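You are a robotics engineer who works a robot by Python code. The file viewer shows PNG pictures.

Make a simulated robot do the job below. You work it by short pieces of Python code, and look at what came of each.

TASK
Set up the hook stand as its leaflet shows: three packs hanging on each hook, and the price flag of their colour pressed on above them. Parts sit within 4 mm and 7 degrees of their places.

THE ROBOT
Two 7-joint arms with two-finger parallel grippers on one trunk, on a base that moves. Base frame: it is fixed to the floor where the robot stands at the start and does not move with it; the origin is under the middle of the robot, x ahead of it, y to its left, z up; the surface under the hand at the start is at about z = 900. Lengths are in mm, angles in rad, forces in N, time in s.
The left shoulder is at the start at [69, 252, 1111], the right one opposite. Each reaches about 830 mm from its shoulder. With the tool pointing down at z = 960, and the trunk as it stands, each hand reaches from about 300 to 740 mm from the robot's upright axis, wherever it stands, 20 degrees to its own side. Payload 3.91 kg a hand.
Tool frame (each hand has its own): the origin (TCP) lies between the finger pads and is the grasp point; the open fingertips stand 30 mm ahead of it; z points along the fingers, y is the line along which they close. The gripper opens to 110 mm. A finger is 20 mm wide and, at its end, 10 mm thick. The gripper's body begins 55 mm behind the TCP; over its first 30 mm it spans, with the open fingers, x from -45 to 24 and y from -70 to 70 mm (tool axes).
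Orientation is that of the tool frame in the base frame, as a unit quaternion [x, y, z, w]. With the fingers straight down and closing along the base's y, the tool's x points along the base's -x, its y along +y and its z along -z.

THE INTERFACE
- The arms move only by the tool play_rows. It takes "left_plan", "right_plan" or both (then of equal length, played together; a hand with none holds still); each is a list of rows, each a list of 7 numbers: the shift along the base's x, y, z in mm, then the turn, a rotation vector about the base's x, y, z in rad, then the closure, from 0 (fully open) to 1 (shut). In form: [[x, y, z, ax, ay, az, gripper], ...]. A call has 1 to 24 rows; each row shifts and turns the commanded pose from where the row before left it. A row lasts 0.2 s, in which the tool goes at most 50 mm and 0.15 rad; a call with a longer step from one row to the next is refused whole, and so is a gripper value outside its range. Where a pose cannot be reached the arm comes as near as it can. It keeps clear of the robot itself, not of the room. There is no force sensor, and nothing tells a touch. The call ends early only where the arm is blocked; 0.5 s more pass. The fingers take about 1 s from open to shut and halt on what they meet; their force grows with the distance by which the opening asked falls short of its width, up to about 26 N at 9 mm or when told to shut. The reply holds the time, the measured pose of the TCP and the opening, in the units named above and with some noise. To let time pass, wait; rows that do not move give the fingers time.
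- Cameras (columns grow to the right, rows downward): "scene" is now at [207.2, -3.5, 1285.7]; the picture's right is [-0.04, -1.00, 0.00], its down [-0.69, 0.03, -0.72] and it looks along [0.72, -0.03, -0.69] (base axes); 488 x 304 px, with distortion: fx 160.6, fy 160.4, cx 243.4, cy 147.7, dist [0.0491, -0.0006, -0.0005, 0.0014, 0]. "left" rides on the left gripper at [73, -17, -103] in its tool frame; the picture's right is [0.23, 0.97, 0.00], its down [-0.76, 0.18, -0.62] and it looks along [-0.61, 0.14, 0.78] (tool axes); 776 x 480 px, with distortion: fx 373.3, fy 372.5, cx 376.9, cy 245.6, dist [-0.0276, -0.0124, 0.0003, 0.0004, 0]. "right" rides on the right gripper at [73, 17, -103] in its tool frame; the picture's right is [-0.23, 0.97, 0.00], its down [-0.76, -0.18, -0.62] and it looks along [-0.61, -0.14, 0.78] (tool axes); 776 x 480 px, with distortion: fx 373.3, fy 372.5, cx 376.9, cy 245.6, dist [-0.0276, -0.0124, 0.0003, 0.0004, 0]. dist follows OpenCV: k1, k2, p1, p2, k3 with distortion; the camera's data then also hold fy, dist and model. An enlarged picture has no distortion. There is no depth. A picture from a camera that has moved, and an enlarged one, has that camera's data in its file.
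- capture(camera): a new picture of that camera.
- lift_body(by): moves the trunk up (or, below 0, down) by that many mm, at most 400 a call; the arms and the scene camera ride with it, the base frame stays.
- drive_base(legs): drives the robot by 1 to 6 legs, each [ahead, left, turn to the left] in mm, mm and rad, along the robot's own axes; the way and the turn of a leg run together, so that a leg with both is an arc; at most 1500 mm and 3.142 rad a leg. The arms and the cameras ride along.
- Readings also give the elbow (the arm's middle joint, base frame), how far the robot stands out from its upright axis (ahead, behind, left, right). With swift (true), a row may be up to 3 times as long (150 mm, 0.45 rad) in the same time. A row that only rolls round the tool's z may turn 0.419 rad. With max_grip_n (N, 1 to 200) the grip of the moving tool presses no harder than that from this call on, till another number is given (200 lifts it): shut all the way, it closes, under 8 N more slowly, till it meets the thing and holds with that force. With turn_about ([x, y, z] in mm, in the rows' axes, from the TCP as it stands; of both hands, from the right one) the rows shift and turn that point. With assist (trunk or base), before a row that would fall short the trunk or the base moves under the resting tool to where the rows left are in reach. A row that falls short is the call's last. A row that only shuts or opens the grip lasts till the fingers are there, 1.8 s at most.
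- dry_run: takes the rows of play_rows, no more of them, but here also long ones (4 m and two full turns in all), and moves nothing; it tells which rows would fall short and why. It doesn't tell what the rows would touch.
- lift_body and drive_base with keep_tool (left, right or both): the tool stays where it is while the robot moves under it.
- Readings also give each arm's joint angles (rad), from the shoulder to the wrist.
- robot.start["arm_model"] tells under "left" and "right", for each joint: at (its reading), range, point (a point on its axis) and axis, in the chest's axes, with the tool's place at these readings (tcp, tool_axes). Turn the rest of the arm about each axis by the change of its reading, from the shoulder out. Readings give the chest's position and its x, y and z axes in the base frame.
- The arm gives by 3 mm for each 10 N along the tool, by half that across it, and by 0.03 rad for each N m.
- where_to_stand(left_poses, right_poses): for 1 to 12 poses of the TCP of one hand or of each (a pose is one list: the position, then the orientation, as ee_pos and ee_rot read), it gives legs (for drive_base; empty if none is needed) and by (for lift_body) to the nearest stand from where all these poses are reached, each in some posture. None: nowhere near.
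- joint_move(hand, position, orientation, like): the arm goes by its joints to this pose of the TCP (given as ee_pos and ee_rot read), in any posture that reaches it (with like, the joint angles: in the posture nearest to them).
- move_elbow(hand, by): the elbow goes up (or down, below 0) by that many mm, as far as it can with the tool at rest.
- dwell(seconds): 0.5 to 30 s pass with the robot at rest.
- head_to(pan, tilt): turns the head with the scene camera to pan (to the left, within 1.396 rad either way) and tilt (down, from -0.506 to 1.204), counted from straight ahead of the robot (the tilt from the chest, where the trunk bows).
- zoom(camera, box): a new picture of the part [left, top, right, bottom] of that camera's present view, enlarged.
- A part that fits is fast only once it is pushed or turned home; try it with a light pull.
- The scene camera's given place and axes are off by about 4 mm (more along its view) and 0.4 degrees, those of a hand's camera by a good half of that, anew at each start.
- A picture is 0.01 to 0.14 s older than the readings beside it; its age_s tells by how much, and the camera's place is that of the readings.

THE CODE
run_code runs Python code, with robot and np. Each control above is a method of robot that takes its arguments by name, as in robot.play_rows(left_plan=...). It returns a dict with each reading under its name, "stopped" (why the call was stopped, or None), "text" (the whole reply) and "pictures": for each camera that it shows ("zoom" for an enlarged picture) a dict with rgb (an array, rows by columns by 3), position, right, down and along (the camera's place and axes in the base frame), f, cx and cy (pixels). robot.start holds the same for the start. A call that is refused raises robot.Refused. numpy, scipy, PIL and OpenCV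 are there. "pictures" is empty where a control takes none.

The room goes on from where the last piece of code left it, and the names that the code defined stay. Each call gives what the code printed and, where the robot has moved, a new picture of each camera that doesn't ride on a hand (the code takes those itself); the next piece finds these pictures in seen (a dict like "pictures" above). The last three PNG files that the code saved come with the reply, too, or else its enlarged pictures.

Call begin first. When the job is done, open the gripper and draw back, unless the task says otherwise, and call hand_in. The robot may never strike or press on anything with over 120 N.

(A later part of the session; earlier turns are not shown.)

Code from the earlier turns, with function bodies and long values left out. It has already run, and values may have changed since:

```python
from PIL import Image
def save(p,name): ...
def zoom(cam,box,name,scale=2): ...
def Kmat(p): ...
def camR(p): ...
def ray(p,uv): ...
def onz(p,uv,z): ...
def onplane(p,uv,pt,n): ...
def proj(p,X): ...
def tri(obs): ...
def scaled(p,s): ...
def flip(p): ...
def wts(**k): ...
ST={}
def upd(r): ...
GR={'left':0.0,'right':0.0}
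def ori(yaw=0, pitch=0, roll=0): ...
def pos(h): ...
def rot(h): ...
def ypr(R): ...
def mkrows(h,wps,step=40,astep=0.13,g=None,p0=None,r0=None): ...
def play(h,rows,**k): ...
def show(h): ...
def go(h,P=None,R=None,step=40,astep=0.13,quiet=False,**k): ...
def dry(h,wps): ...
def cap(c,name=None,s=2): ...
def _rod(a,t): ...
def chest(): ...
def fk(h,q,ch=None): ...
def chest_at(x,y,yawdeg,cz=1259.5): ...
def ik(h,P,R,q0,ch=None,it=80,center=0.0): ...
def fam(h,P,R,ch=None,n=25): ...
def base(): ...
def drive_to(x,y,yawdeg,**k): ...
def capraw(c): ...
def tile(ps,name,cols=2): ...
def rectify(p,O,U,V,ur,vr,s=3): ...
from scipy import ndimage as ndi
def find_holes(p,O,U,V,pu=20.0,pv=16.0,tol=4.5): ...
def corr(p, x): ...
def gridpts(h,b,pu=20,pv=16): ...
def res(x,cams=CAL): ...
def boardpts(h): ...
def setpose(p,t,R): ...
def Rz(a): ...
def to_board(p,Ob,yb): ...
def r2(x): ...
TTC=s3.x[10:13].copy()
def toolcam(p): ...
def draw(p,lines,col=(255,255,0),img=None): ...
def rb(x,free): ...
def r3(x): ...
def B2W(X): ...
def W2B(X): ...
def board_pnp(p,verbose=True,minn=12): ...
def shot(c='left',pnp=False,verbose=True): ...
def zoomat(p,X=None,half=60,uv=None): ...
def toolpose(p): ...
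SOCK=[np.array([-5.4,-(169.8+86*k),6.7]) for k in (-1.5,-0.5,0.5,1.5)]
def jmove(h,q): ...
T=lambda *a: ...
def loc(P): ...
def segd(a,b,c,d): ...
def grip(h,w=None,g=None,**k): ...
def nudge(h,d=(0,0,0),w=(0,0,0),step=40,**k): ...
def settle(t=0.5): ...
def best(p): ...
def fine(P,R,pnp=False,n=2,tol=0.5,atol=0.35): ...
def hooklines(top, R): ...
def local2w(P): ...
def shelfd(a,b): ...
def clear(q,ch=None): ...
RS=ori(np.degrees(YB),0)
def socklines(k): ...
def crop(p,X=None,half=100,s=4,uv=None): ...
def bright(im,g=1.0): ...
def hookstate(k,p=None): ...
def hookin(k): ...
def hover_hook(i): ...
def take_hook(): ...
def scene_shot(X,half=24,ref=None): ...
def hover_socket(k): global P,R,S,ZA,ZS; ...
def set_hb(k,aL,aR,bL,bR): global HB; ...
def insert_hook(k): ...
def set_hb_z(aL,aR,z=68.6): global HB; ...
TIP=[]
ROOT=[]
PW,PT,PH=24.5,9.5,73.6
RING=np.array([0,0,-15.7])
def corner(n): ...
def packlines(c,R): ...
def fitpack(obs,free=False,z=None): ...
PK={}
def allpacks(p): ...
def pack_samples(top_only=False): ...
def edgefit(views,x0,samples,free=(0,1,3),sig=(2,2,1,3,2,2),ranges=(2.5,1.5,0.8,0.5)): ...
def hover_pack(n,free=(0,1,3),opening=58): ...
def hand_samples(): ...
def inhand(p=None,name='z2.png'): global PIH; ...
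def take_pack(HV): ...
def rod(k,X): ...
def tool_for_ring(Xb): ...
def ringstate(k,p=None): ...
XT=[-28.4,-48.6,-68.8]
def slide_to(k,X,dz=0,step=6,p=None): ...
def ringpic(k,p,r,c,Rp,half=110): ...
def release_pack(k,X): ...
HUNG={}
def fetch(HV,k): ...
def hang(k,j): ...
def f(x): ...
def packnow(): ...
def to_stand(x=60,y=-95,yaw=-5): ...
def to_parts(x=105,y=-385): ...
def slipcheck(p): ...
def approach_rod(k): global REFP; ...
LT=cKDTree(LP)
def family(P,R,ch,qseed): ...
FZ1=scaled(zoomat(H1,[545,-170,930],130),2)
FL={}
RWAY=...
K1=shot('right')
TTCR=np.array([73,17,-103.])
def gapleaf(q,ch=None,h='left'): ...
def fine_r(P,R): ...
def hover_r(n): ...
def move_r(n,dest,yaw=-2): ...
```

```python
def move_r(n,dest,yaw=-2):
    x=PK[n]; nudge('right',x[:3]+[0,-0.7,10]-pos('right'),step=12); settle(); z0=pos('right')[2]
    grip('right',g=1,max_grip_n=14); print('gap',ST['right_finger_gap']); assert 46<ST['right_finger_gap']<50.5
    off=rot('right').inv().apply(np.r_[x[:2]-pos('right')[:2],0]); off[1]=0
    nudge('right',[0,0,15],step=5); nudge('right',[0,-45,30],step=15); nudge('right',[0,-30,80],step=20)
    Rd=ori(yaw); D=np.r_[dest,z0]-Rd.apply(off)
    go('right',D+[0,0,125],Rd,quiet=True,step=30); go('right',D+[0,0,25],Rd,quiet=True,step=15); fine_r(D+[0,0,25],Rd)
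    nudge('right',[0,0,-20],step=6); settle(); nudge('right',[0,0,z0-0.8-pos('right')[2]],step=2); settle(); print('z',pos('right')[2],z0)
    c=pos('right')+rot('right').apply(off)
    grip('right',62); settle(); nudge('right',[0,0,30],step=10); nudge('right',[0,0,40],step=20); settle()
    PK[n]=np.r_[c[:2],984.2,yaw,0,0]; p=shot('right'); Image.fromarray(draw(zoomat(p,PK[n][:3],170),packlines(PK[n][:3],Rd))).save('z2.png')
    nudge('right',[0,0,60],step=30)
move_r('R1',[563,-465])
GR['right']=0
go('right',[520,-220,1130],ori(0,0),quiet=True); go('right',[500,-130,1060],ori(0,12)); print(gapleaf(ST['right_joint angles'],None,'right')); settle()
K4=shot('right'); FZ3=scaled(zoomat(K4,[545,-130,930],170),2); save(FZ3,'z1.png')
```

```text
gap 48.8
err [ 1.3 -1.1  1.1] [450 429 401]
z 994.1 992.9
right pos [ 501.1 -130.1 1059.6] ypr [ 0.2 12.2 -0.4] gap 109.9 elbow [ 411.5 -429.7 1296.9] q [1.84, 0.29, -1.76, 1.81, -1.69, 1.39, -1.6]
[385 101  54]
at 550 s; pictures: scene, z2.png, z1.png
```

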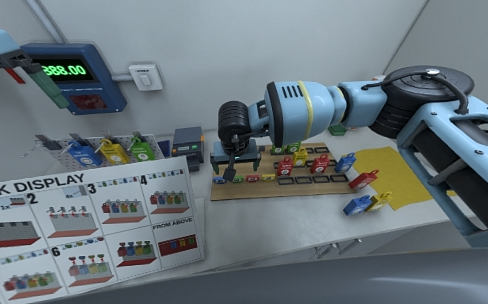

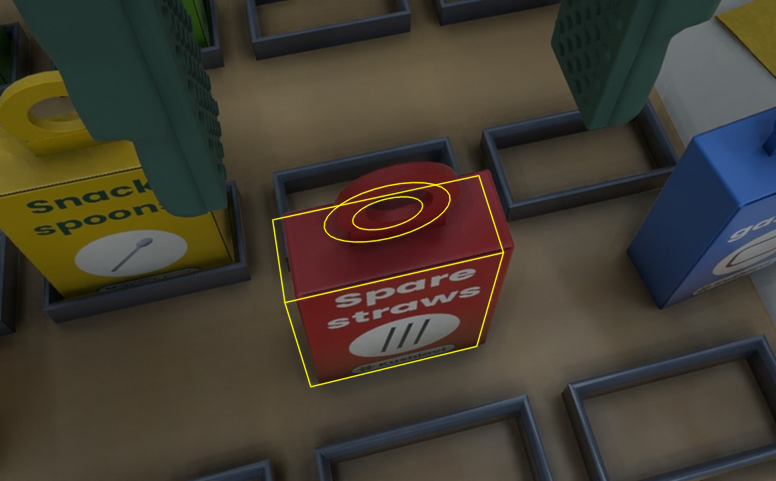

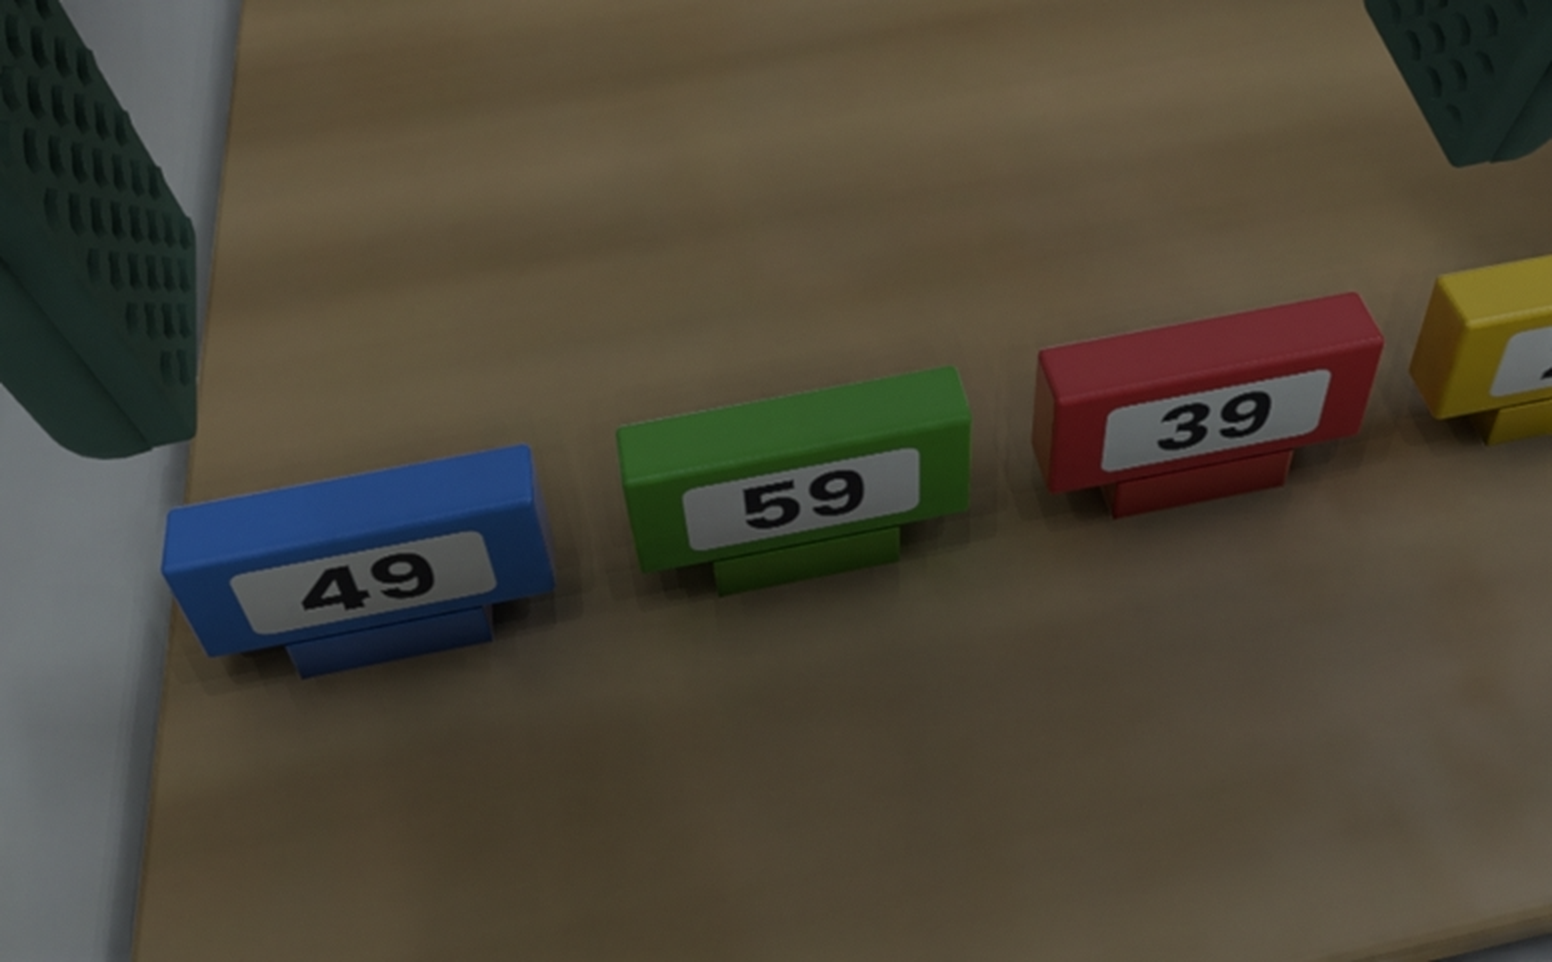

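```python
sb=onz(FZ3,[(719,596),(897,562)],910.8); u=sb[1]-sb[0]; print('stub',sb,np.linalg.norm(u)); u/=np.linalg.norm(u); n=np.cross(u,[0,0,1])
for nm,uv in dict(TFL=(623,480),TFR=(972,414),BL=(642,572),BR=(968,510),stubTL=(713,561)).items():
    X=onplane(FZ3,[uv],sb[0],n)[0]; print(nm,'u %.1f h %.1f'%((X-sb.mean(0))@u,X[2]-910.8))
for n_,c4 in dict(B=[(122,598),(387,549),(378,499),(114,548)],G=[(452,537),(711,488),(697,440),(440,490)],R=[(775,477),(1027,432),(1007,382),(761,428)]).items():
    X=onz(FZ1,c4,943.5); FL[n_]=np.r_[X.mean(0),-2,0,0]; print(n_,FL[n_])
FL['Y']=FL['R']+(FL['R']-FL['B'])/2
RF=ori(-92); GR['right']=1-26/110
go('right',[545,-190,1100],ori(-45),quiet=True); go('right',FL['R'][:3]+[0,0,110],RF,quiet=True); go('right',FL['R'][:3]+[0,0,42],RF,quiet=True,step=20); fine_r(FL['R'][:3]+[0,0,42],RF); show('right')
def flaglines(c,R,H=33,hb=22.5):
    f=lambda L:c+R.apply(np.array(L,float)); w,t=24.8,4.6
    return [f([(t,w,0),(t,-w,0),(-t,-w,0),(-t,w,0),(t,w,0),(t,w,hb),(t,-w,hb),(t,-w,0)]),f([(t,14,hb),(t,14,H),(t,-14,H),(t,-14,hb)])]
p=shot('right'); Image.fromarray(draw(zoomat(p,FL['R'][:3]+[0,0,10],170),flaglines(FL['R'][:3],ori(-2)))).save('z1.png')
```

```text
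stub [[ 538.3 -118.6  910.8]
 [ 537.2 -145.9  910.8]] 27.272740048125666
TFL u -24.1 h 34.6
TFR u 24.6 h 35.1
BL u -24.1 h 10.6
BR u 24.5 h 10.8
stubTL u -13.7 h 10.0
B [548.2 -70.  943.5  -2.    0.    0. ]
G [ 545.9 -131.6  943.5   -2.     0.     0. ]
R [ 543.6 -193.5  943.5   -2.     0.     0. ]
err [ 0.2 -0.4 -0.1] [398 159 140]
right pos [ 543.8 -193.9  985.4] ypr [-91.9   0.1   0.2] gap 26.3 elbow [ 404.7 -458.5 1253.7] q [1.7, 0.37, -1.83, 1.57, -1.57, 1.32, -0.34]
at 558 s; pictures: scene, z1.png
```

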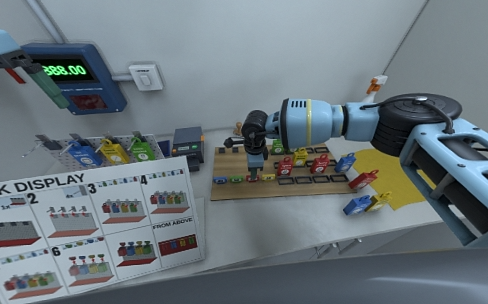

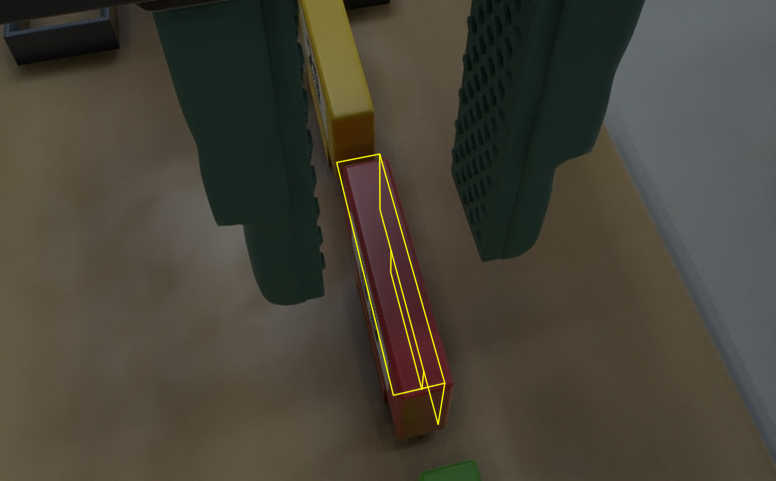

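```python
for n in FL: FL[n][0]-=0.6; FL[n][2]=945.5
def flaglines(c,R,H=34.6,hb=24.2):
    f=lambda L:c+R.apply(np.array(L,float)); w,t=24.5,4.6
    return [f([(t,w,0),(t,-w,0),(-t,-w,0),(-t,w,0),(t,w,0),(t,w,hb),(t,-w,hb),(t,-w,0)]),f([(t,13.7,hb),(t,13.7,H),(t,-13.7,H),(t,-13.7,hb)])]
def hover_flag_r(n):
    c=FL[n][:3]; GR['right']=1-26/110
    go('right',c+[0,0,75],RF,quiet=True,step=25); go('right',c+[0,0,42],RF,quiet=True,step=12); fine_r(c+[0,0,42],RF)
    p=shot('right'); Image.fromarray(draw(zoomat(p,c+[0,0,10],170),flaglines(c,ori(-2)))).save('z1.png')
def move_flag_r(n,dest):
    c=FL[n][:3]; nudge('right',c+[0,0,14]-pos('right'),step=8); settle(); P0=pos('right'); print('at',P0-c)
    grip('right',g=1,max_grip_n=7); settle(); print('gap',ST['right_finger_gap']); assert 6<ST['right_finger_gap']<11
    nudge('right',[0,0,12],step=4); nudge('right',[0,0,48],step=16)
    D=np.r_[dest,P0[2]]; go('right',D+[0,0,60],RF,quiet=True,step=25); go('right',D+[0,0,15],RF,quiet=True,step=12); fine_r(D+[0,0,15],RF)
    nudge('right',[0,0,-11],step=4); settle(); nudge('right',[0,0,P0[2]-1.2-pos('right')[2]],step=1.5); settle(); print('z',pos('right')[2],P0[2])
    FL[n][:2]=pos('right')[:2]+[0,c[1]-P0[1]]
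    grip('right',24); settle(); nudge('right',[0,0,28],step=8); settle()
    p=shot('right'); Image.fromarray(draw(zoomat(p,FL[n][:3]+[0,0,10],170),flaglines(FL[n][:3],ori(-2)))).save('z2.png')
    nudge('right',[0,0,35],step=18)
move_flag_r('R',[590,-243]); hover_flag_r('G')
```

```text
at [-0.1  1.2 13.7]
gap 9.8
err [-1.9 -1.8 -0.6] [408 226 208]
z 958.1 959.2
err [-0.7  0.   1.4] [347 105 108]
at 581 s; pictures: scene, z2.png, z1.png
```

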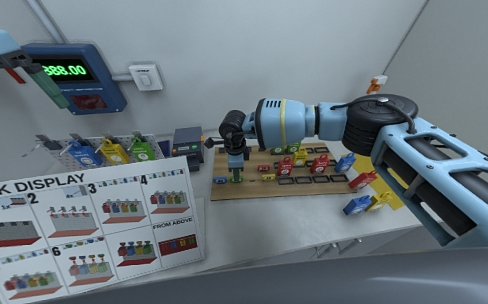

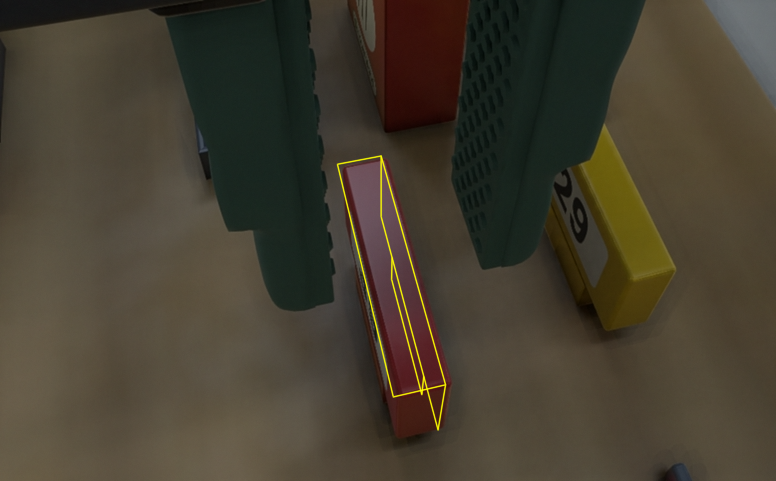

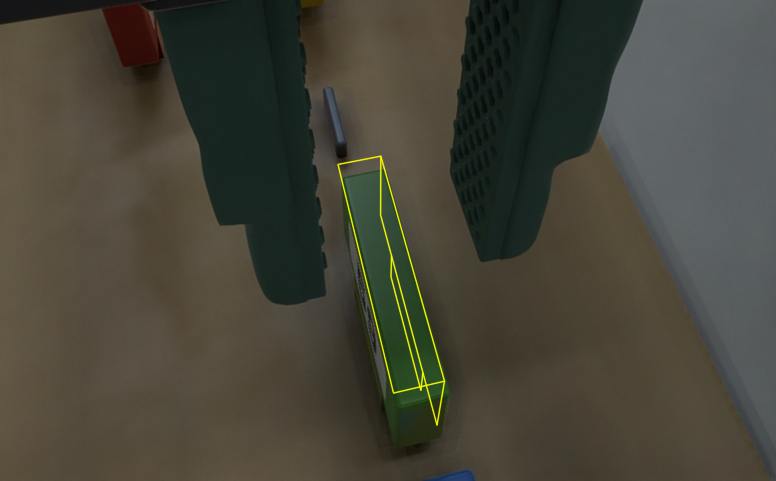

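```python
move_flag_r('G',[630,-243]); hover_flag_r('B')
```

```text
at [-0.3  0.  13.3]
gap 9.3
err [0.5 0.2 0.6] [385 243 234]
z 960.1 958.8
err [ 1.1 -1.   0.8] [289  66  70]
at 603 s; pictures: scene, z2.png, z1.png
```

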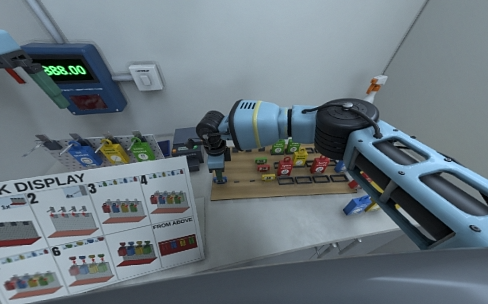

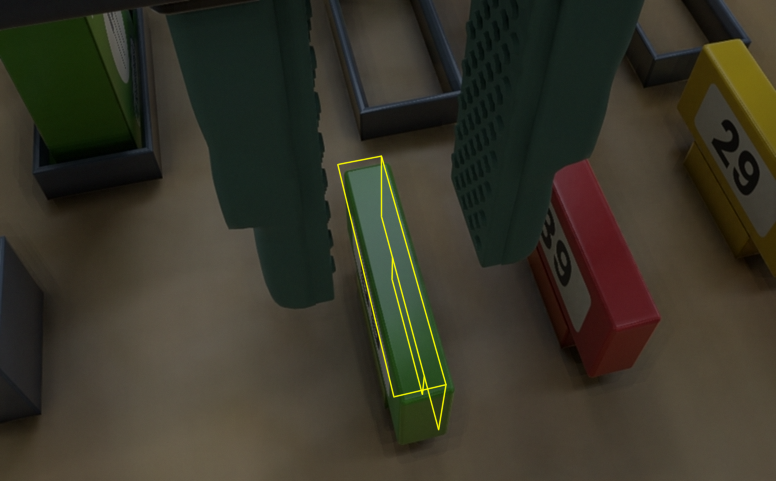

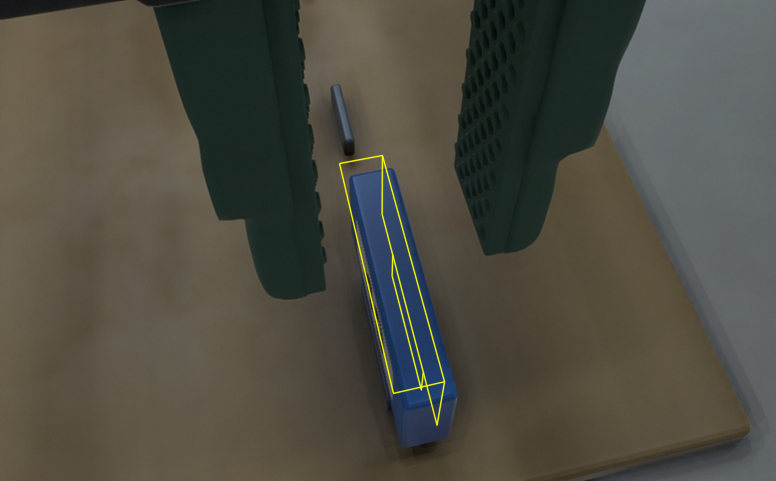

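```python
move_flag_r('B',[669,-243])
go('right',[620,-243,1140],RF,quiet=True); GR['right']=0; go('right',[433,-290,1160],ori(0,0))
drive_to(-110,-120,0)
for q in RWAY[::-1]:
    r=jmove('right',q)
    if r['stopped']: break
print(ST['stands out'])
```

```text
at [-0.6  0.3 13.9]
gap 9.8
err [0.2 0.3 0.8] [346 247 265]
z 959.5 959.4
right pos [ 432.6 -291.4 1159.6] ypr [ 0.2  0.1 -0.3] gap 110.1 elbow [ 332.4 -580.6 1322.5] q [1.96, 0.8, -1.56, 2.12, -1.32, 1.64, -1.81]
base [-109.2 -123.4] yaw 0.3 t 627.9 out [518.0, 280.0, 575.0, 532.0]
right pos [ 242.6 -297.2 1155.1] ypr [ 0.6  0.7 -0.2] gap 110.1 elbow [ 141.4 -589.9 1330.7] q [2.0, 0.79, -1.63, 2.13, -1.33, 1.59, -1.82]
right pos [ 162.8 -177.8 1137.1] ypr [-10.6 -29.6  45.6] gap 110.1 elbow [ 136.5 -587.6 1167. ] q [1.28, 0.79, -1.1, 2.2, -1.1, 1.18, -1.89]
Traceback (most recent call last):
  File "code96", line 6, in <module>
    r=jmove('right',q)
  File "code27", line 4, in jmove
    r=upd(robot.joint_move(hand=h,position=P.tolist(),orientation=Rot.from_matrix(R).as_quat().tolist(),like=[float(x) for x in q])); show(h); return r
          ~~~~~~~~~~~~~~~~^^^^^^^^^^^^^^^^^^^^^^^^^^^^^^^^^^^^^^^^^^^^^^^^^^^^^^^^^^^^^^^^^^^^^^^^^^^^^^^^^^^^^^^^^^^^^^^^^^^^^^^^^
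Refused: it found no way there; nothing moved
at 631 s; pictures: scene, z2.png
```

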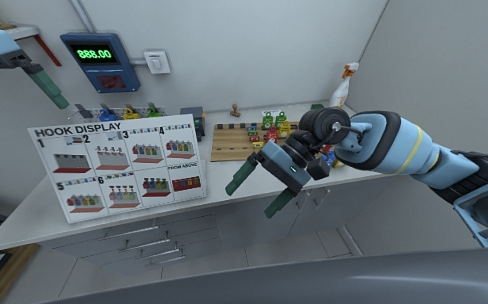

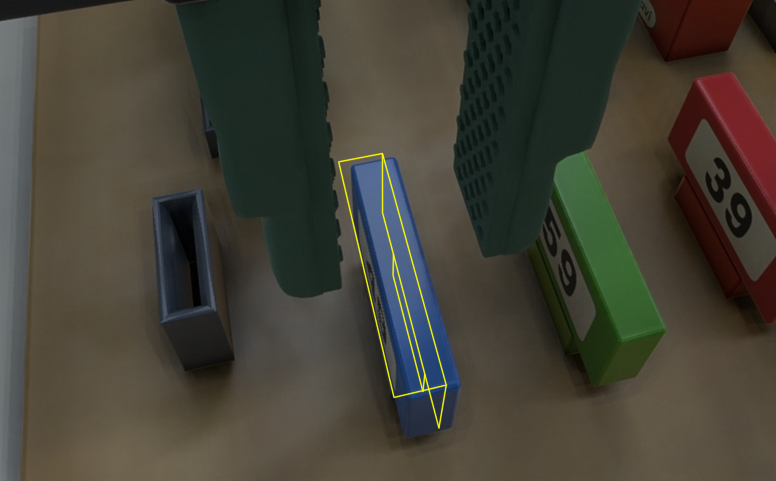

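```python
for q in [np.array([0.75,0.94,-0.89,2.2,-0.45,0.6,-2.39]),np.array([0.1,0.7,-0.35,2.15,-0.7,0.6,-2.1])]+RWAY[2::-1]:
    try: r=jmove('right',q)
    except robot.Refused as e: print('refused',e); break
    if r['stopped']: break
print(ST['stands out'])
```

```text
refused it found no way there; nothing moved
[518.0, 280.0, 575.0, 543.0]
at 631 s; pictures: scene
```

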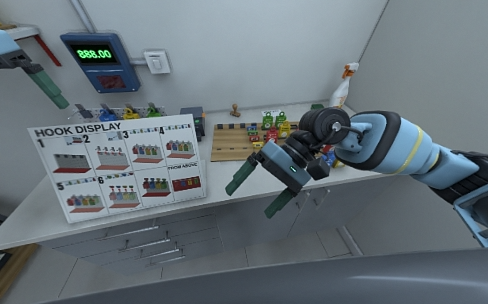

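```python
W2=[np.array(ST['right_joint angles']),np.array([0.7,1.0,-0.9,2.0,-1.0,0.9,-1.9]),np.array([0.0,0.9,-0.5,1.9,-0.9,0.7,-1.9]),np.array([-0.55,0.55,-0.1,1.6,-0.8,0.5,-1.95]),RWAY[0]]
path=[a_+(b_-a_)*t for a_,b_ in zip(W2[:-1],W2[1:]) for t in (0.5,1)]
PP=np.array([fk('right',q)[0] for q in path]); print(PP)
if all((P_[0]<225) or P_[2]>1100 for P_ in PP):
    for q in path:
        try: r=jmove('right',q)
        except robot.Refused as e: print('refused',e); break
        if r['stopped']: break
print(ST['stands out'])
```

```text
[[ 200.7 -204.1 1086.1]
 [ 227.1 -255.  1011.8]
 [ 217.  -266.3  958.7]
 [ 192.7 -299.5  893.9]
 [ 173.9 -347.6  808.2]
 [  86.8 -423.1  710.6]
 [  35.7 -508.   579.7]
 [ -78.2 -522.3  481.7]]
[518.0, 280.0, 575.0, 543.0]
at 631 s; pictures: none, as the robot has not moved
```

```python
drive_to(-170,-120,0)
for q in path:
    try: r=jmove('right',q)
    except robot.Refused as e: print('refused',e); break
    if r['stopped']: break
print(ST['stands out'])
```

```text
base [-171.6 -116. ] yaw 0.1 t 632.7 out [519.0, 280.0, 575.0, 544.0]
right pos [ 143.1 -199.8 1085.3] ypr [-44.4 -53.6  43.9] gap 110.1 elbow [  18.  -608.3 1115.7] q [0.97, 0.88, -0.98, 2.09, -1.06, 1.06, -1.9]
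right pos [ 167.4 -251.6 1013.4] ypr [-69.5 -64.6  32.8] gap 110.1 elbow [ -37.7 -638.9 1103.2] q [0.71, 1.0, -0.92, 2.0, -0.99, 0.9, -1.91]
right pos [ 157.1 -263.   959.6] ypr [-87.2 -74.8  23. ] gap 110.1 elbow [ -98.4 -627.3 1057. ] q [0.34, 0.95, -0.69, 1.95, -0.96, 0.8, -1.9]
right pos [ 133.5 -297.4  895. ] ypr [-102.9  -77.3   10.1] gap 110.1 elbow [-169.7 -616.8 1036.6] q [-0.01, 0.89, -0.48, 1.9, -0.92, 0.71, -1.89]
right pos [ 113.1 -344.5  808.6] ypr [-123.6  -75.    -2.5] gap 110.1 elbow [-242.  -581.8 1012.6] q [-0.27, 0.72, -0.3, 1.75, -0.85, 0.61, -1.92]
right pos [  27.2 -418.7  710.7] ypr [-147.7  -62.   -12.1] gap 110.1 elbow [-323.  -538.4 1015.4] q [-0.55, 0.54, -0.09, 1.61, -0.82, 0.51, -1.93]
right pos [ -29.1 -503.1  576.2] ypr [-172.7  -43.    -9.4] gap 110.1 elbow [-300.4 -489.5  980.1] q [-0.42, 0.38, -0.03, 1.15, -0.82, 0.36, -1.95]
right pos [-144.5 -518.6  479.5] ypr [167.6 -22.8  -3.6] gap 110.1 elbow [-274.1 -450.3  950.5] q [-0.3, 0.24, 0.03, 0.7, -0.81, 0.21, -1.96]
[518.0, 280.0, 575.0, 472.0]
at 644 s; pictures: scene
```

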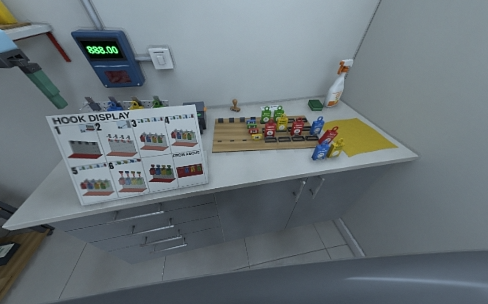

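```python
def clear(q,ch=None):
    P,R,pts,_=fk('left',q,ch); g=gapleaf(q,ch)
    return 'leaf %d/%d/%d shelf %d'%(*g,round(min(shelfd(pts[3],pts[5]),shelfd(pts[5],P))))
drive_to(105,-400,-20); upd(robot.head_to(pan=0.4,tilt=0.8)); go('left',[620,-200,1230],ori(0,0)); HV=hover_pack('R2')
```

```text
base [ 111.  -400.6] yaw -19.5 t 648.1 out [518.0, 280.0, 575.0, 472.0]
left pos [ 618.1 -198.4 1228.3] ypr [-0.2  0.1  0.1] gap 110.0 elbow [ 438.5   50.5 1366.8] q [2.41, 1.07, -1.98, 1.79, 1.93, -1.71, 1.03]
fine: err [0.06 0.17 0.09] ang [-0.18  0.07  0.01] pnp None clear leaf 103/112/262 shelf 577
R2 fit [ 566.02 -324.24  984.2    -2.17    0.      0.  ] change [-1.57  0.29  0.   -0.17  0.    0.  ] res 0.04
left pos [ 564.3 -325.1 1043.8] ypr [-1.9  0.  -0.2] gap 57.9 elbow [ 503.6  -36.5 1333.4] q [2.09, 0.8, -2.11, 2.01, 1.7, -1.23, 1.43]
at 655 s; pictures: scene, z1.png
```

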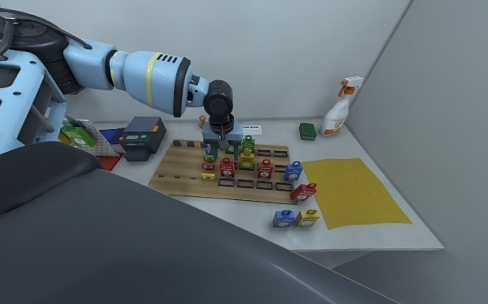

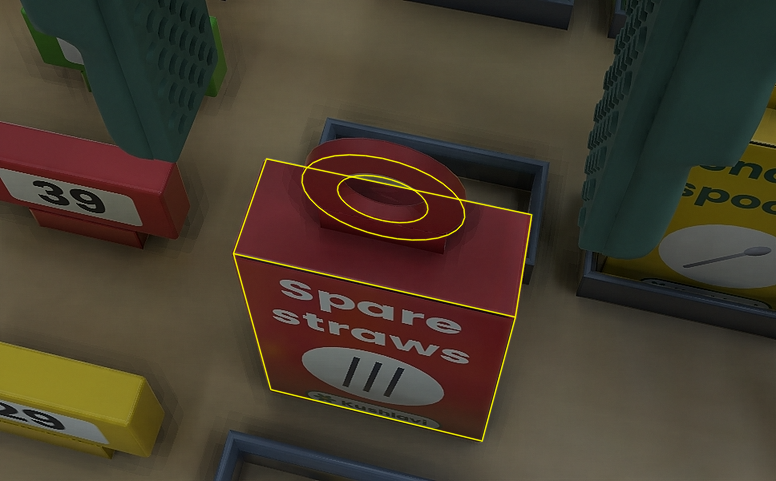

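```python
def approach_rod(k):
    global REFP
    REFP=shot('left')
    G,R=tool_for_ring(rod(k,-80)+[-24,0,0]); y1=min(G[1],395)
    go('left',[G[0]+25,min(G[1],380),1225],R,quiet=True); go('left',[G[0],y1,1208],R,quiet=True)
    p=fine([G[0],y1,1208],R,pnp=True,n=2,tol=1.2,atol=0.5); P0,_=best(p); assert np.abs(P0-[G[0],y1,1208]).max()<2.5
    nudge('left',[0,0,-40],step=10)
    if y1<G[1]: nudge('left',[0,G[1]-y1,-15],step=12)
    settle(); p,r,c,Rp=ringstate(k); assert slipcheck(p) and r[0]<-100
    P0,_=best(p); nudge('left',G+[7,0,0]-P0,step=12); settle()
    G,R=tool_for_ring(rod(k,-80)+[-9,0,0]); p=fine(G,R,pnp=True); p,r,c,Rp=ringstate(k,p); assert slipcheck(p)
    L=packlines(c,Rp)+[B2W([ROOT[k],TIP[k]])]
    z=zoomat(p,B2W(r),110); zs,s=scene_shot(B2W(r+[10,0,-10]),30); zs=crop(zs,B2W(r+[10,0,-10]),(388,240),1)
    tile([draw(z,L)[:480],draw(zs,L)],'t.png'); show('left')
fetch(HV,0)
```

```text
clear leaf 91/98/269 shelf 586
gap 48.5
left pos [ 561.8 -323.8 1114.7] ypr [-2.4  0.3 -0.1] gap 48.4 elbow [ 488.6  -26.4 1360. ] q [2.22, 0.82, -2.03, 2.01, 1.84, -1.36, 1.39]
in hand [  3.49   0.28 -10.24  -0.11  -0.26   0.02] change [ 0.49 -0.37 -0.24 -0.11 -0.26  0.02] res 0.12
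base [ 59.8 -96.5] yaw -5.6 t 668.5 out [505.0, 280.0, 586.0, 472.0]
left pos [ 557.2  295.4 1278.5] ypr [6.8 0.1 0.2] gap 48.4 elbow [ 280.4  401.7 1379.9] q [2.42, 0.99, -1.97, 1.39, 1.9, -1.83, 0.58]
fine: err [0.13 0.55 0.1 ] ang [ 0.04  0.26 -0.01] pnp True clear leaf 181/131/128 shelf 139
ring X -104.3 off rod [-0.34 54.48] ypr [-0.13  0.01 -0.36] pnp True leaf 175/96/83 shelf 92
slip [0 0] ncc 0.98 
fine: err [ 0.32 -0.07 -0.85] ang [ 0.07  0.33 -0.1 ] pnp True clear leaf 158/61/48 shelf 94
ring X -88.6 off rod [-0.04 -1.32] ypr [-0.18 -0.33  0.07] pnp True leaf 158/61/48 shelf 94
slip [0 0] ncc 0.98 
left pos [ 546.8  443.5 1096.9] ypr [-0.  -0.1  0.1] gap 48.4 elbow [ 237.   452.1 1294.8] q [2.19, 1.26, -2.1, 1.34, 1.72, -1.52, 0.12]
at 682 s; pictures: scene, z2.png, t.png
```

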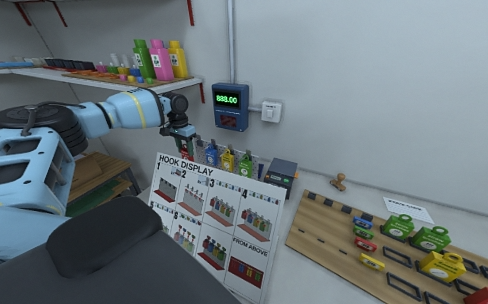

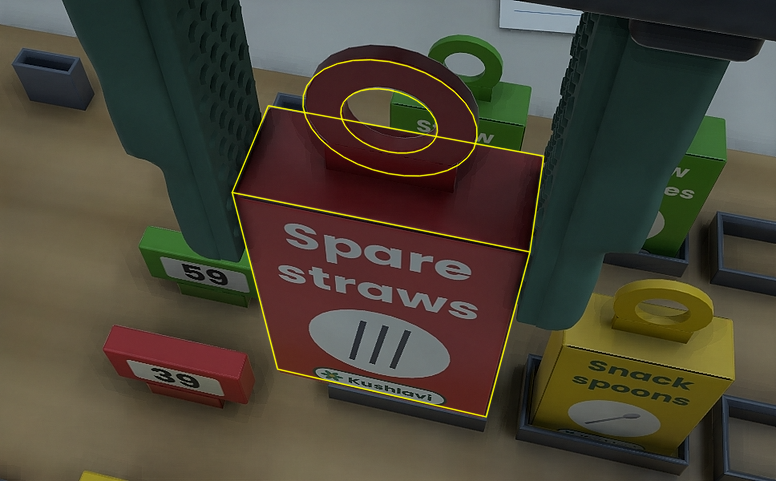

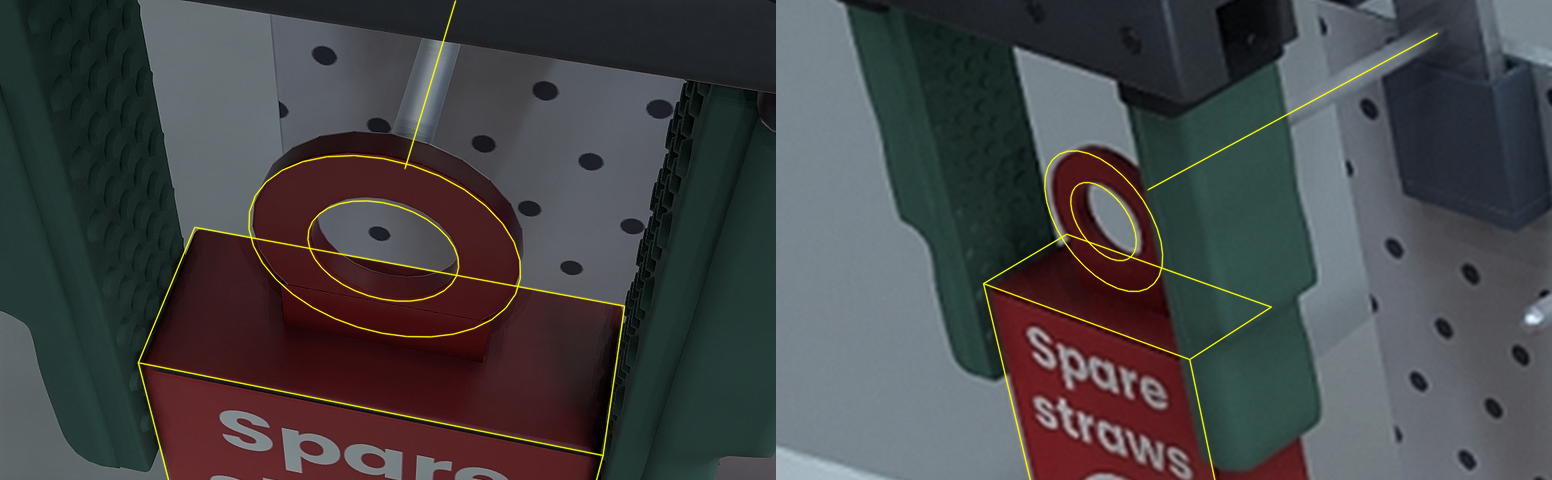

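```python
def release_pack(k,X):
    p,r,c,Rp=slide_to(k,X-3,step=8); p,r,c,Rp=slide_to(k,X,-4.0,p=p,step=2)
    if abs(r[0]-X)>0.7 or abs((r-rod(k,r[0]))[2]+4.2)>0.8: p,r,c,Rp=slide_to(k,X,-4.2,p=p)
    grip('left',58); settle(1.0); p2=shot('left',True,False)
    x0=np.r_[c,ypr(Rp)]; x0[2]=B2W(rod(k,X))[2]-4.4-15.7; z=zoomat(p2,c+[0,0,-10],170)
    x,e=edgefit([z],x0,hand_samples(),(0,1,3,4,5),sig=(2,1,0.7,3,3,3))
    with np.printoptions(precision=2): print('hangs: ring',W2B(x[:3]+ori(*x[3:]).apply(RING))-[0,SOCK[k][1],0],'body centre X %.1f'%W2B(x[:3]+ori(*x[3:]).apply([0,0,PH/2]))[0],'ypr',x[3:],'res %.2f'%e)
    Image.fromarray(draw(z,packlines(x[:3],ori(*x[3:])))).save('h.png')
    nudge('left',[0,0,30],step=10); nudge('left',[0,0,55],step=28); return x
def hang(k,j):
    p,r,c,Rp=slide_to(k,-75,step=4); assert np.abs(r-rod(k,r[0])).max()<2 and slipcheck(p)
    HUNG[k,j]=release_pack(k,XT[j])
    go('left',[600,min(pos('left')[1],370),1205],RS,quiet=True)
hang(0,0); to_parts(115,-400); HV=hover_pack('G2')
```

```text
ring X -76.0 off rod [-0.19 -0.64] ypr [-0.15 -0.35  0.11] pnp True leaf 149/62/58 shelf 94
slip [0 0] ncc 0.98 
ring X -32.5 off rod [0.45 0.03] ypr [-0.16 -0.34  0.11] pnp False leaf 114/70/97 shelf 100
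ring X -27.0 off rod [ 0.36 -3.98] ypr [-0.1  -0.33  0.08] pnp False leaf 112/71/100 shelf 102
ring X -27.9 off rod [ 0.11 -4.13] ypr [-0.12 -0.38  0.12] pnp False leaf 112/70/99 shelf 103
hangs: ring [-28.41   0.53   9.16] body centre X -28.7 ypr [-0.18 -0.27 -0.11] res 0.05
base [ 116.6 -395.8] yaw -19.6 t 698.4 out [508.0, 280.0, 583.0, 472.0]
left pos [ 695.1 -147.  1278.5] ypr [-7.3 -0.   0.2] gap 58.4 elbow [ 453.5   26.5 1386.9] q [2.43, 0.97, -2.0, 1.38, 1.92, -1.82, 0.58]
fine: err [ 0.14  0.41 -0.61] ang [0.1  0.21 0.04] pnp None clear leaf 107/118/324 shelf 617
G2 fit [ 689.3  -328.42  984.16   -1.79    0.      0.01] change [ 2.59  0.97  0.   -0.88  0.    0.  ] res 0.05
left pos [ 683.4 -329.7 1043.3] ypr [-0.8 -0.2  0.1] gap 58.4 elbow [ 523.3  -77.2 1317.5] q [2.0, 0.67, -2.07, 1.52, 1.82, -1.27, 1.09]
at 705 s; pictures: scene, h.png, z1.png
```

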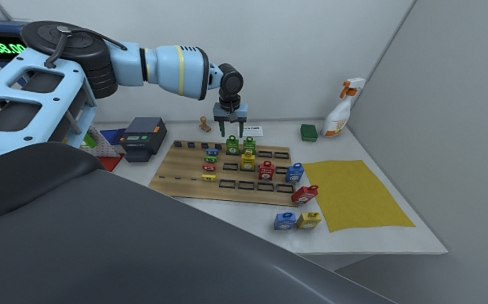

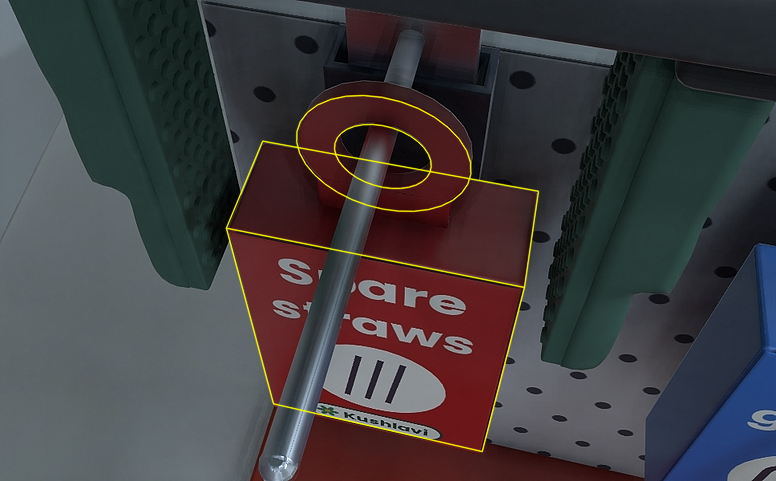

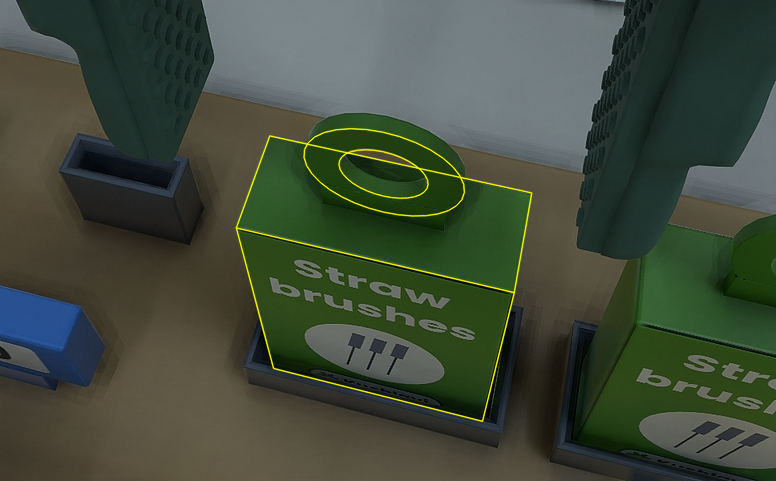

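```python
def find_holes(p,O,U,V,pu=20.0,pv=16.0,tol=4.5):
    s=3; ur=(-10,350); vr=(-10,180)
    im=rectify(p,O,U,V,ur,vr,s).astype(float); g=im.mean(2)
    bg=ndi.grey_closing(ndi.gaussian_filter(g,1.5),size=(27,27)); bg=ndi.gaussian_filter(bg,2)
    d=(bg-ndi.gaussian_filter(g,1))/np.maximum(bg,10)
    lab,n=ndi.label(d>0.22); out=[]
    for k,sl in enumerate(ndi.find_objects(lab)):
        m=lab[sl]==k+1; a=m.sum()/s/s; hh,ww=np.array(m.shape)/s
        if not(9<a<40 and 3<ww<7.5 and 3<hh<9 and a/(hh*ww)>0.6): continue
        w=(d[sl]-0.15)*m; cy,cx=ndi.center_of_mass(w); cy+=sl[0].start; cx+=sl[1].start
        ang=np.linspace(0,2*np.pi,16,endpoint=False); ys=np.clip((cy+5.2*s*np.sin(ang)).astype(int),0,g.shape[0]-1); xs=np.clip((cx+4.6*s*np.cos(ang)).astype(int),0,g.shape[1]-1)
        ring=g[ys,xs]
        if ring.min()<0.78*np.median(ring) or ring.max()>1.3*np.median(ring) or np.median(ring)<25: continue
        c=im[ys,xs].mean(0)
        if (c.max()-c.min())/c.mean()>0.35: continue
        u=cx/s+ur[0]; v=cy/s+vr[0]; j=round(v/pv); i=round((u-pu/2*(j%2))/pu)
        du,dv=u-(i*pu+pu/2*(j%2)),v-j*pv
        if abs(du)<tol and abs(dv)<tol+1 and 0<=j<=10 and 5<u<335: out.append((i+0.5*(j%2),j,*proj(p,O+u*U+v*V)[0]))
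    return np.array(out).reshape(-1,4)
board_pnp.__defaults__=(True,6)
fetch(HV,3)
```

```text
clear leaf 94/103/334 shelf 624
gap 48.7
left pos [ 684.4 -331.2 1114.8] ypr [-1.7  0.1 -0.1] gap 48.7 elbow [ 515.8  -76.4 1352.4] q [2.11, 0.67, -2.04, 1.51, 1.9, -1.39, 1.05]
in hand [  3.74   0.27 -10.19  -0.15  -0.03   0.14] change [ 0.74 -0.38 -0.19 -0.15 -0.03  0.14] res 0.05
base [  58.8 -100.1] yaw -5.2 t 718.9 out [508.0, 280.0, 584.0, 472.0]
left pos [ 554.6  295.7 1278.6] ypr [ 6.5 -0.1  0. ] gap 48.7 elbow [ 276.5  394.6 1383.3] q [2.44, 0.98, -2.0, 1.37, 1.91, -1.82, 0.56]
fine: err [ 1.05  0.78 -1.  ] ang [-0.06  0.05  0.12] pnp True clear leaf 172/148/113 shelf 270
ring X -102.7 off rod [ 0.86 67.94] ypr [ 0.08 -0.05 -0.04] pnp True leaf 161/122/84 shelf 266
slip [0 0] ncc 0.98 
fine: err [ 0.18 -0.37 -0.47] ang [-0.07  0.23  0.19] pnp True clear leaf 134/74/27 shelf 259
ring X -88.8 off rod [-0.31 -0.96] ypr [ 0.11 -0.23 -0.07] pnp True leaf 134/74/27 shelf 259
slip [0 0] ncc 0.98 
left pos [ 546.2  186.5 1097.9] ypr [ 0.2 -0.1 -0.2] gap 48.7 elbow [ 318.5  380.8 1333.5] q [2.16, 0.94, -2.07, 1.74, 1.81, -1.4, 0.8]
at 730 s; pictures: scene, z2.png, t.png
```

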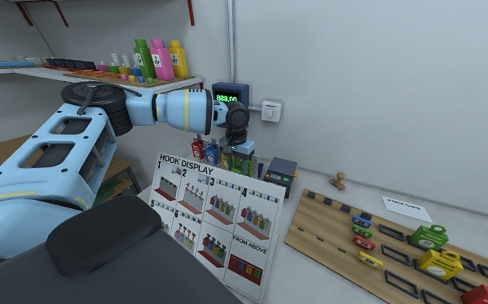

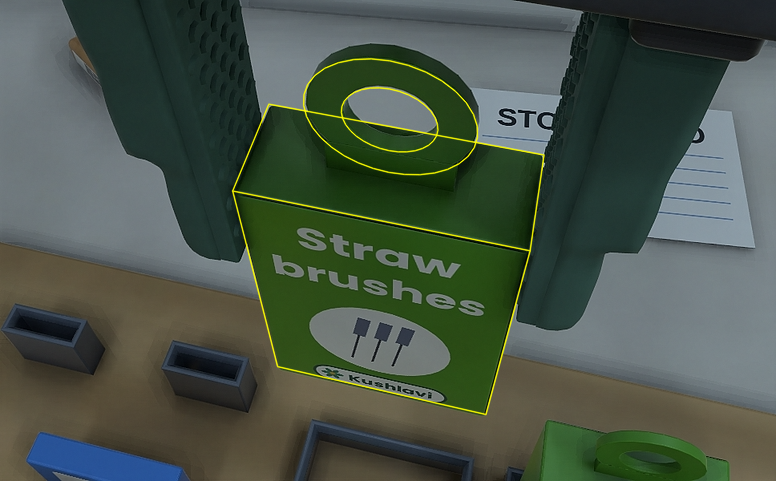

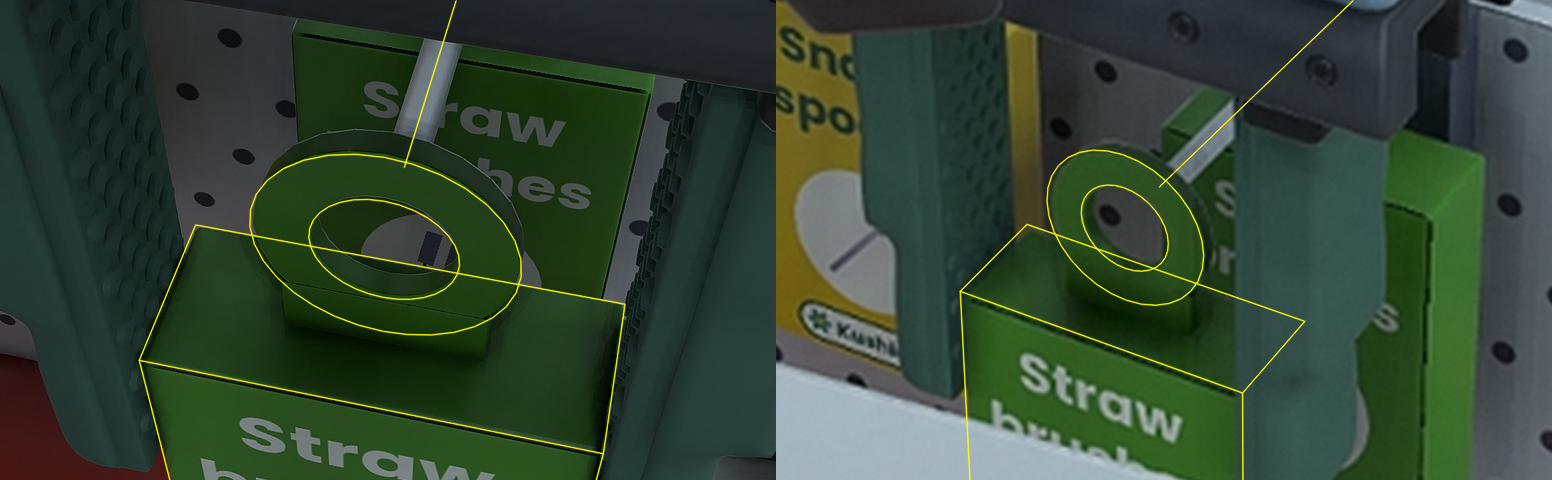

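```python
XT=[-28.4,-48.6,-68.5]
hang(3,1); to_parts(110,-400); HV=hover_pack('Y2')
```

```text
ring X -75.7 off rod [ 0.27 -0.07] ypr [ 0.07 -0.2  -0.08] pnp True leaf 130/76/35 shelf 257
slip [0 0] ncc 0.99 
ring X -51.3 off rod [ 0.66 -0.53] ypr [ 0.12 -0.19 -0.06] pnp True leaf 122/78/52 shelf 257
ring X -48.0 off rod [ 0.04 -3.83] ypr [ 0.11 -0.19 -0.06] pnp True leaf 119/76/52 shelf 257
hangs: ring [-48.81  -0.49  10.32] body centre X -49.0 ypr [ 0.19 -0.25 -0.27] res 0.03
base [ 109.5 -400.7] yaw -19.6 t 744.6 out [508.0, 280.0, 583.0, 472.0]
left pos [ 688.8 -151.9 1278.1] ypr [-7.8 -0.   0.2] gap 58.4 elbow [ 444.8   21.  1383.8] q [2.38, 0.97, -1.96, 1.37, 1.9, -1.83, 0.57]
fine: err [-0.26  0.51 -1.22] ang [0.07 0.11 0.1 ] pnp None clear leaf 130/141/342 shelf 652
Y2 fit [ 605.6  -396.9   984.07   -1.63   -0.      0.  ] change [-0.74 -0.38  0.   -0.25  0.    0.  ] res 0.04
left pos [ 603.2 -396.1 1042.8] ypr [-1.3 -0.1 -0. ] gap 58.4 elbow [ 524.1 -111.4 1328.8] q [1.99, 0.58, -2.04, 1.71, 1.78, -1.24, 1.36]
at 750 s; pictures: scene, h.png, z1.png
```

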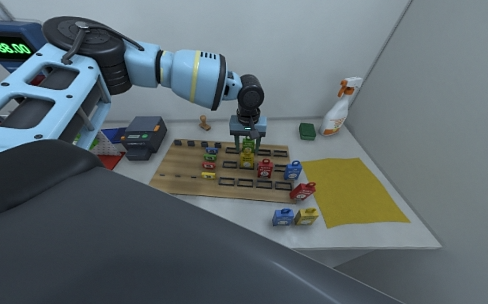

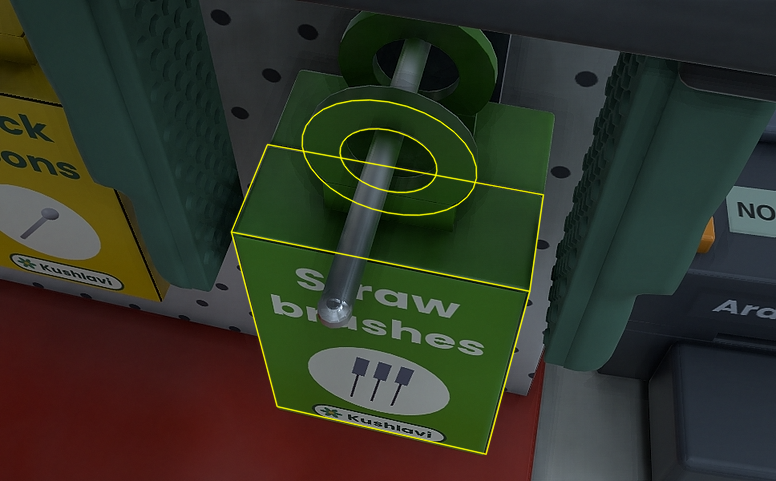

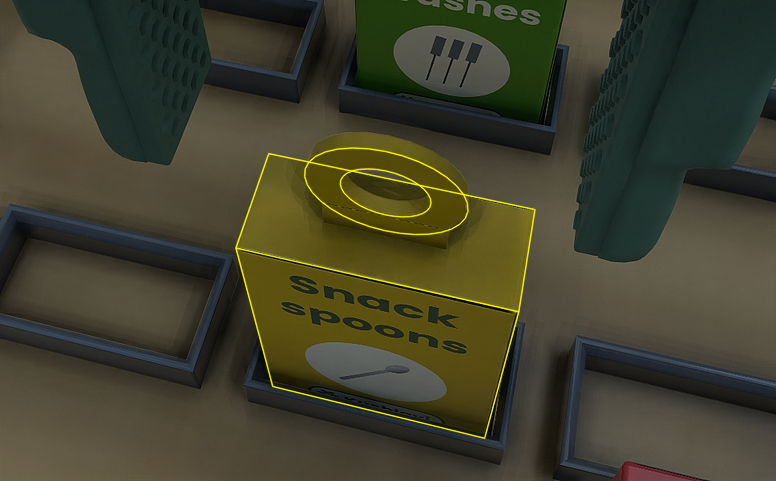

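```python
fetch(HV,2)
```

```text
clear leaf 121/130/350 shelf 661
gap 48.5
left pos [ 603.1 -397.5 1115.4] ypr [-1.8  0.1  0.1] gap 48.5 elbow [ 510.9 -109.6 1358.2] q [2.09, 0.59, -1.96, 1.7, 1.87, -1.37, 1.33]
in hand [  3.28   0.32 -11.87  -0.18   0.18  -0.37] change [ 0.28 -0.33 -1.87 -0.18  0.18 -0.37] res 0.05
base [ 61.9 -95.9] yaw -4.9 t 764.0 out [505.0, 280.0, 585.0, 472.0]
left pos [ 554.   298.  1279.5] ypr [ 7.3 -0.1  0.5] gap 48.5 elbow [ 277.6  401.4 1378.1] q [2.39, 0.99, -1.94, 1.38, 1.88, -1.85, 0.58]
fine: err [-0.23  0.29 -0.89] ang [-0.13  0.19  0.28] pnp True clear leaf 172/139/118 shelf 233
ring X -104.2 off rod [ 0.53 66.13] ypr [ 0.21 -0.19 -0.13] pnp True leaf 161/111/89 shelf 231
slip [0 0] ncc 0.97 
fine: err [ 0.76 -0.38 -0.51] ang [-0.17  0.17  0.26] pnp True clear leaf 137/66/35 shelf 225
ring X -88.2 off rod [-0.27 -0.97] ypr [ 0.18 -0.17 -0.17] pnp True leaf 137/66/35 shelf 225
slip [0 0] ncc 0.97 
left pos [ 548.4  272.2 1100. ] ypr [ 0.3 -0.5  0.2] gap 48.5 elbow [ 280.9  420.3 1314.9] q [2.1, 1.09, -2.02, 1.66, 1.74, -1.48, 0.61]
at 775 s; pictures: scene, z2.png, t.png
```

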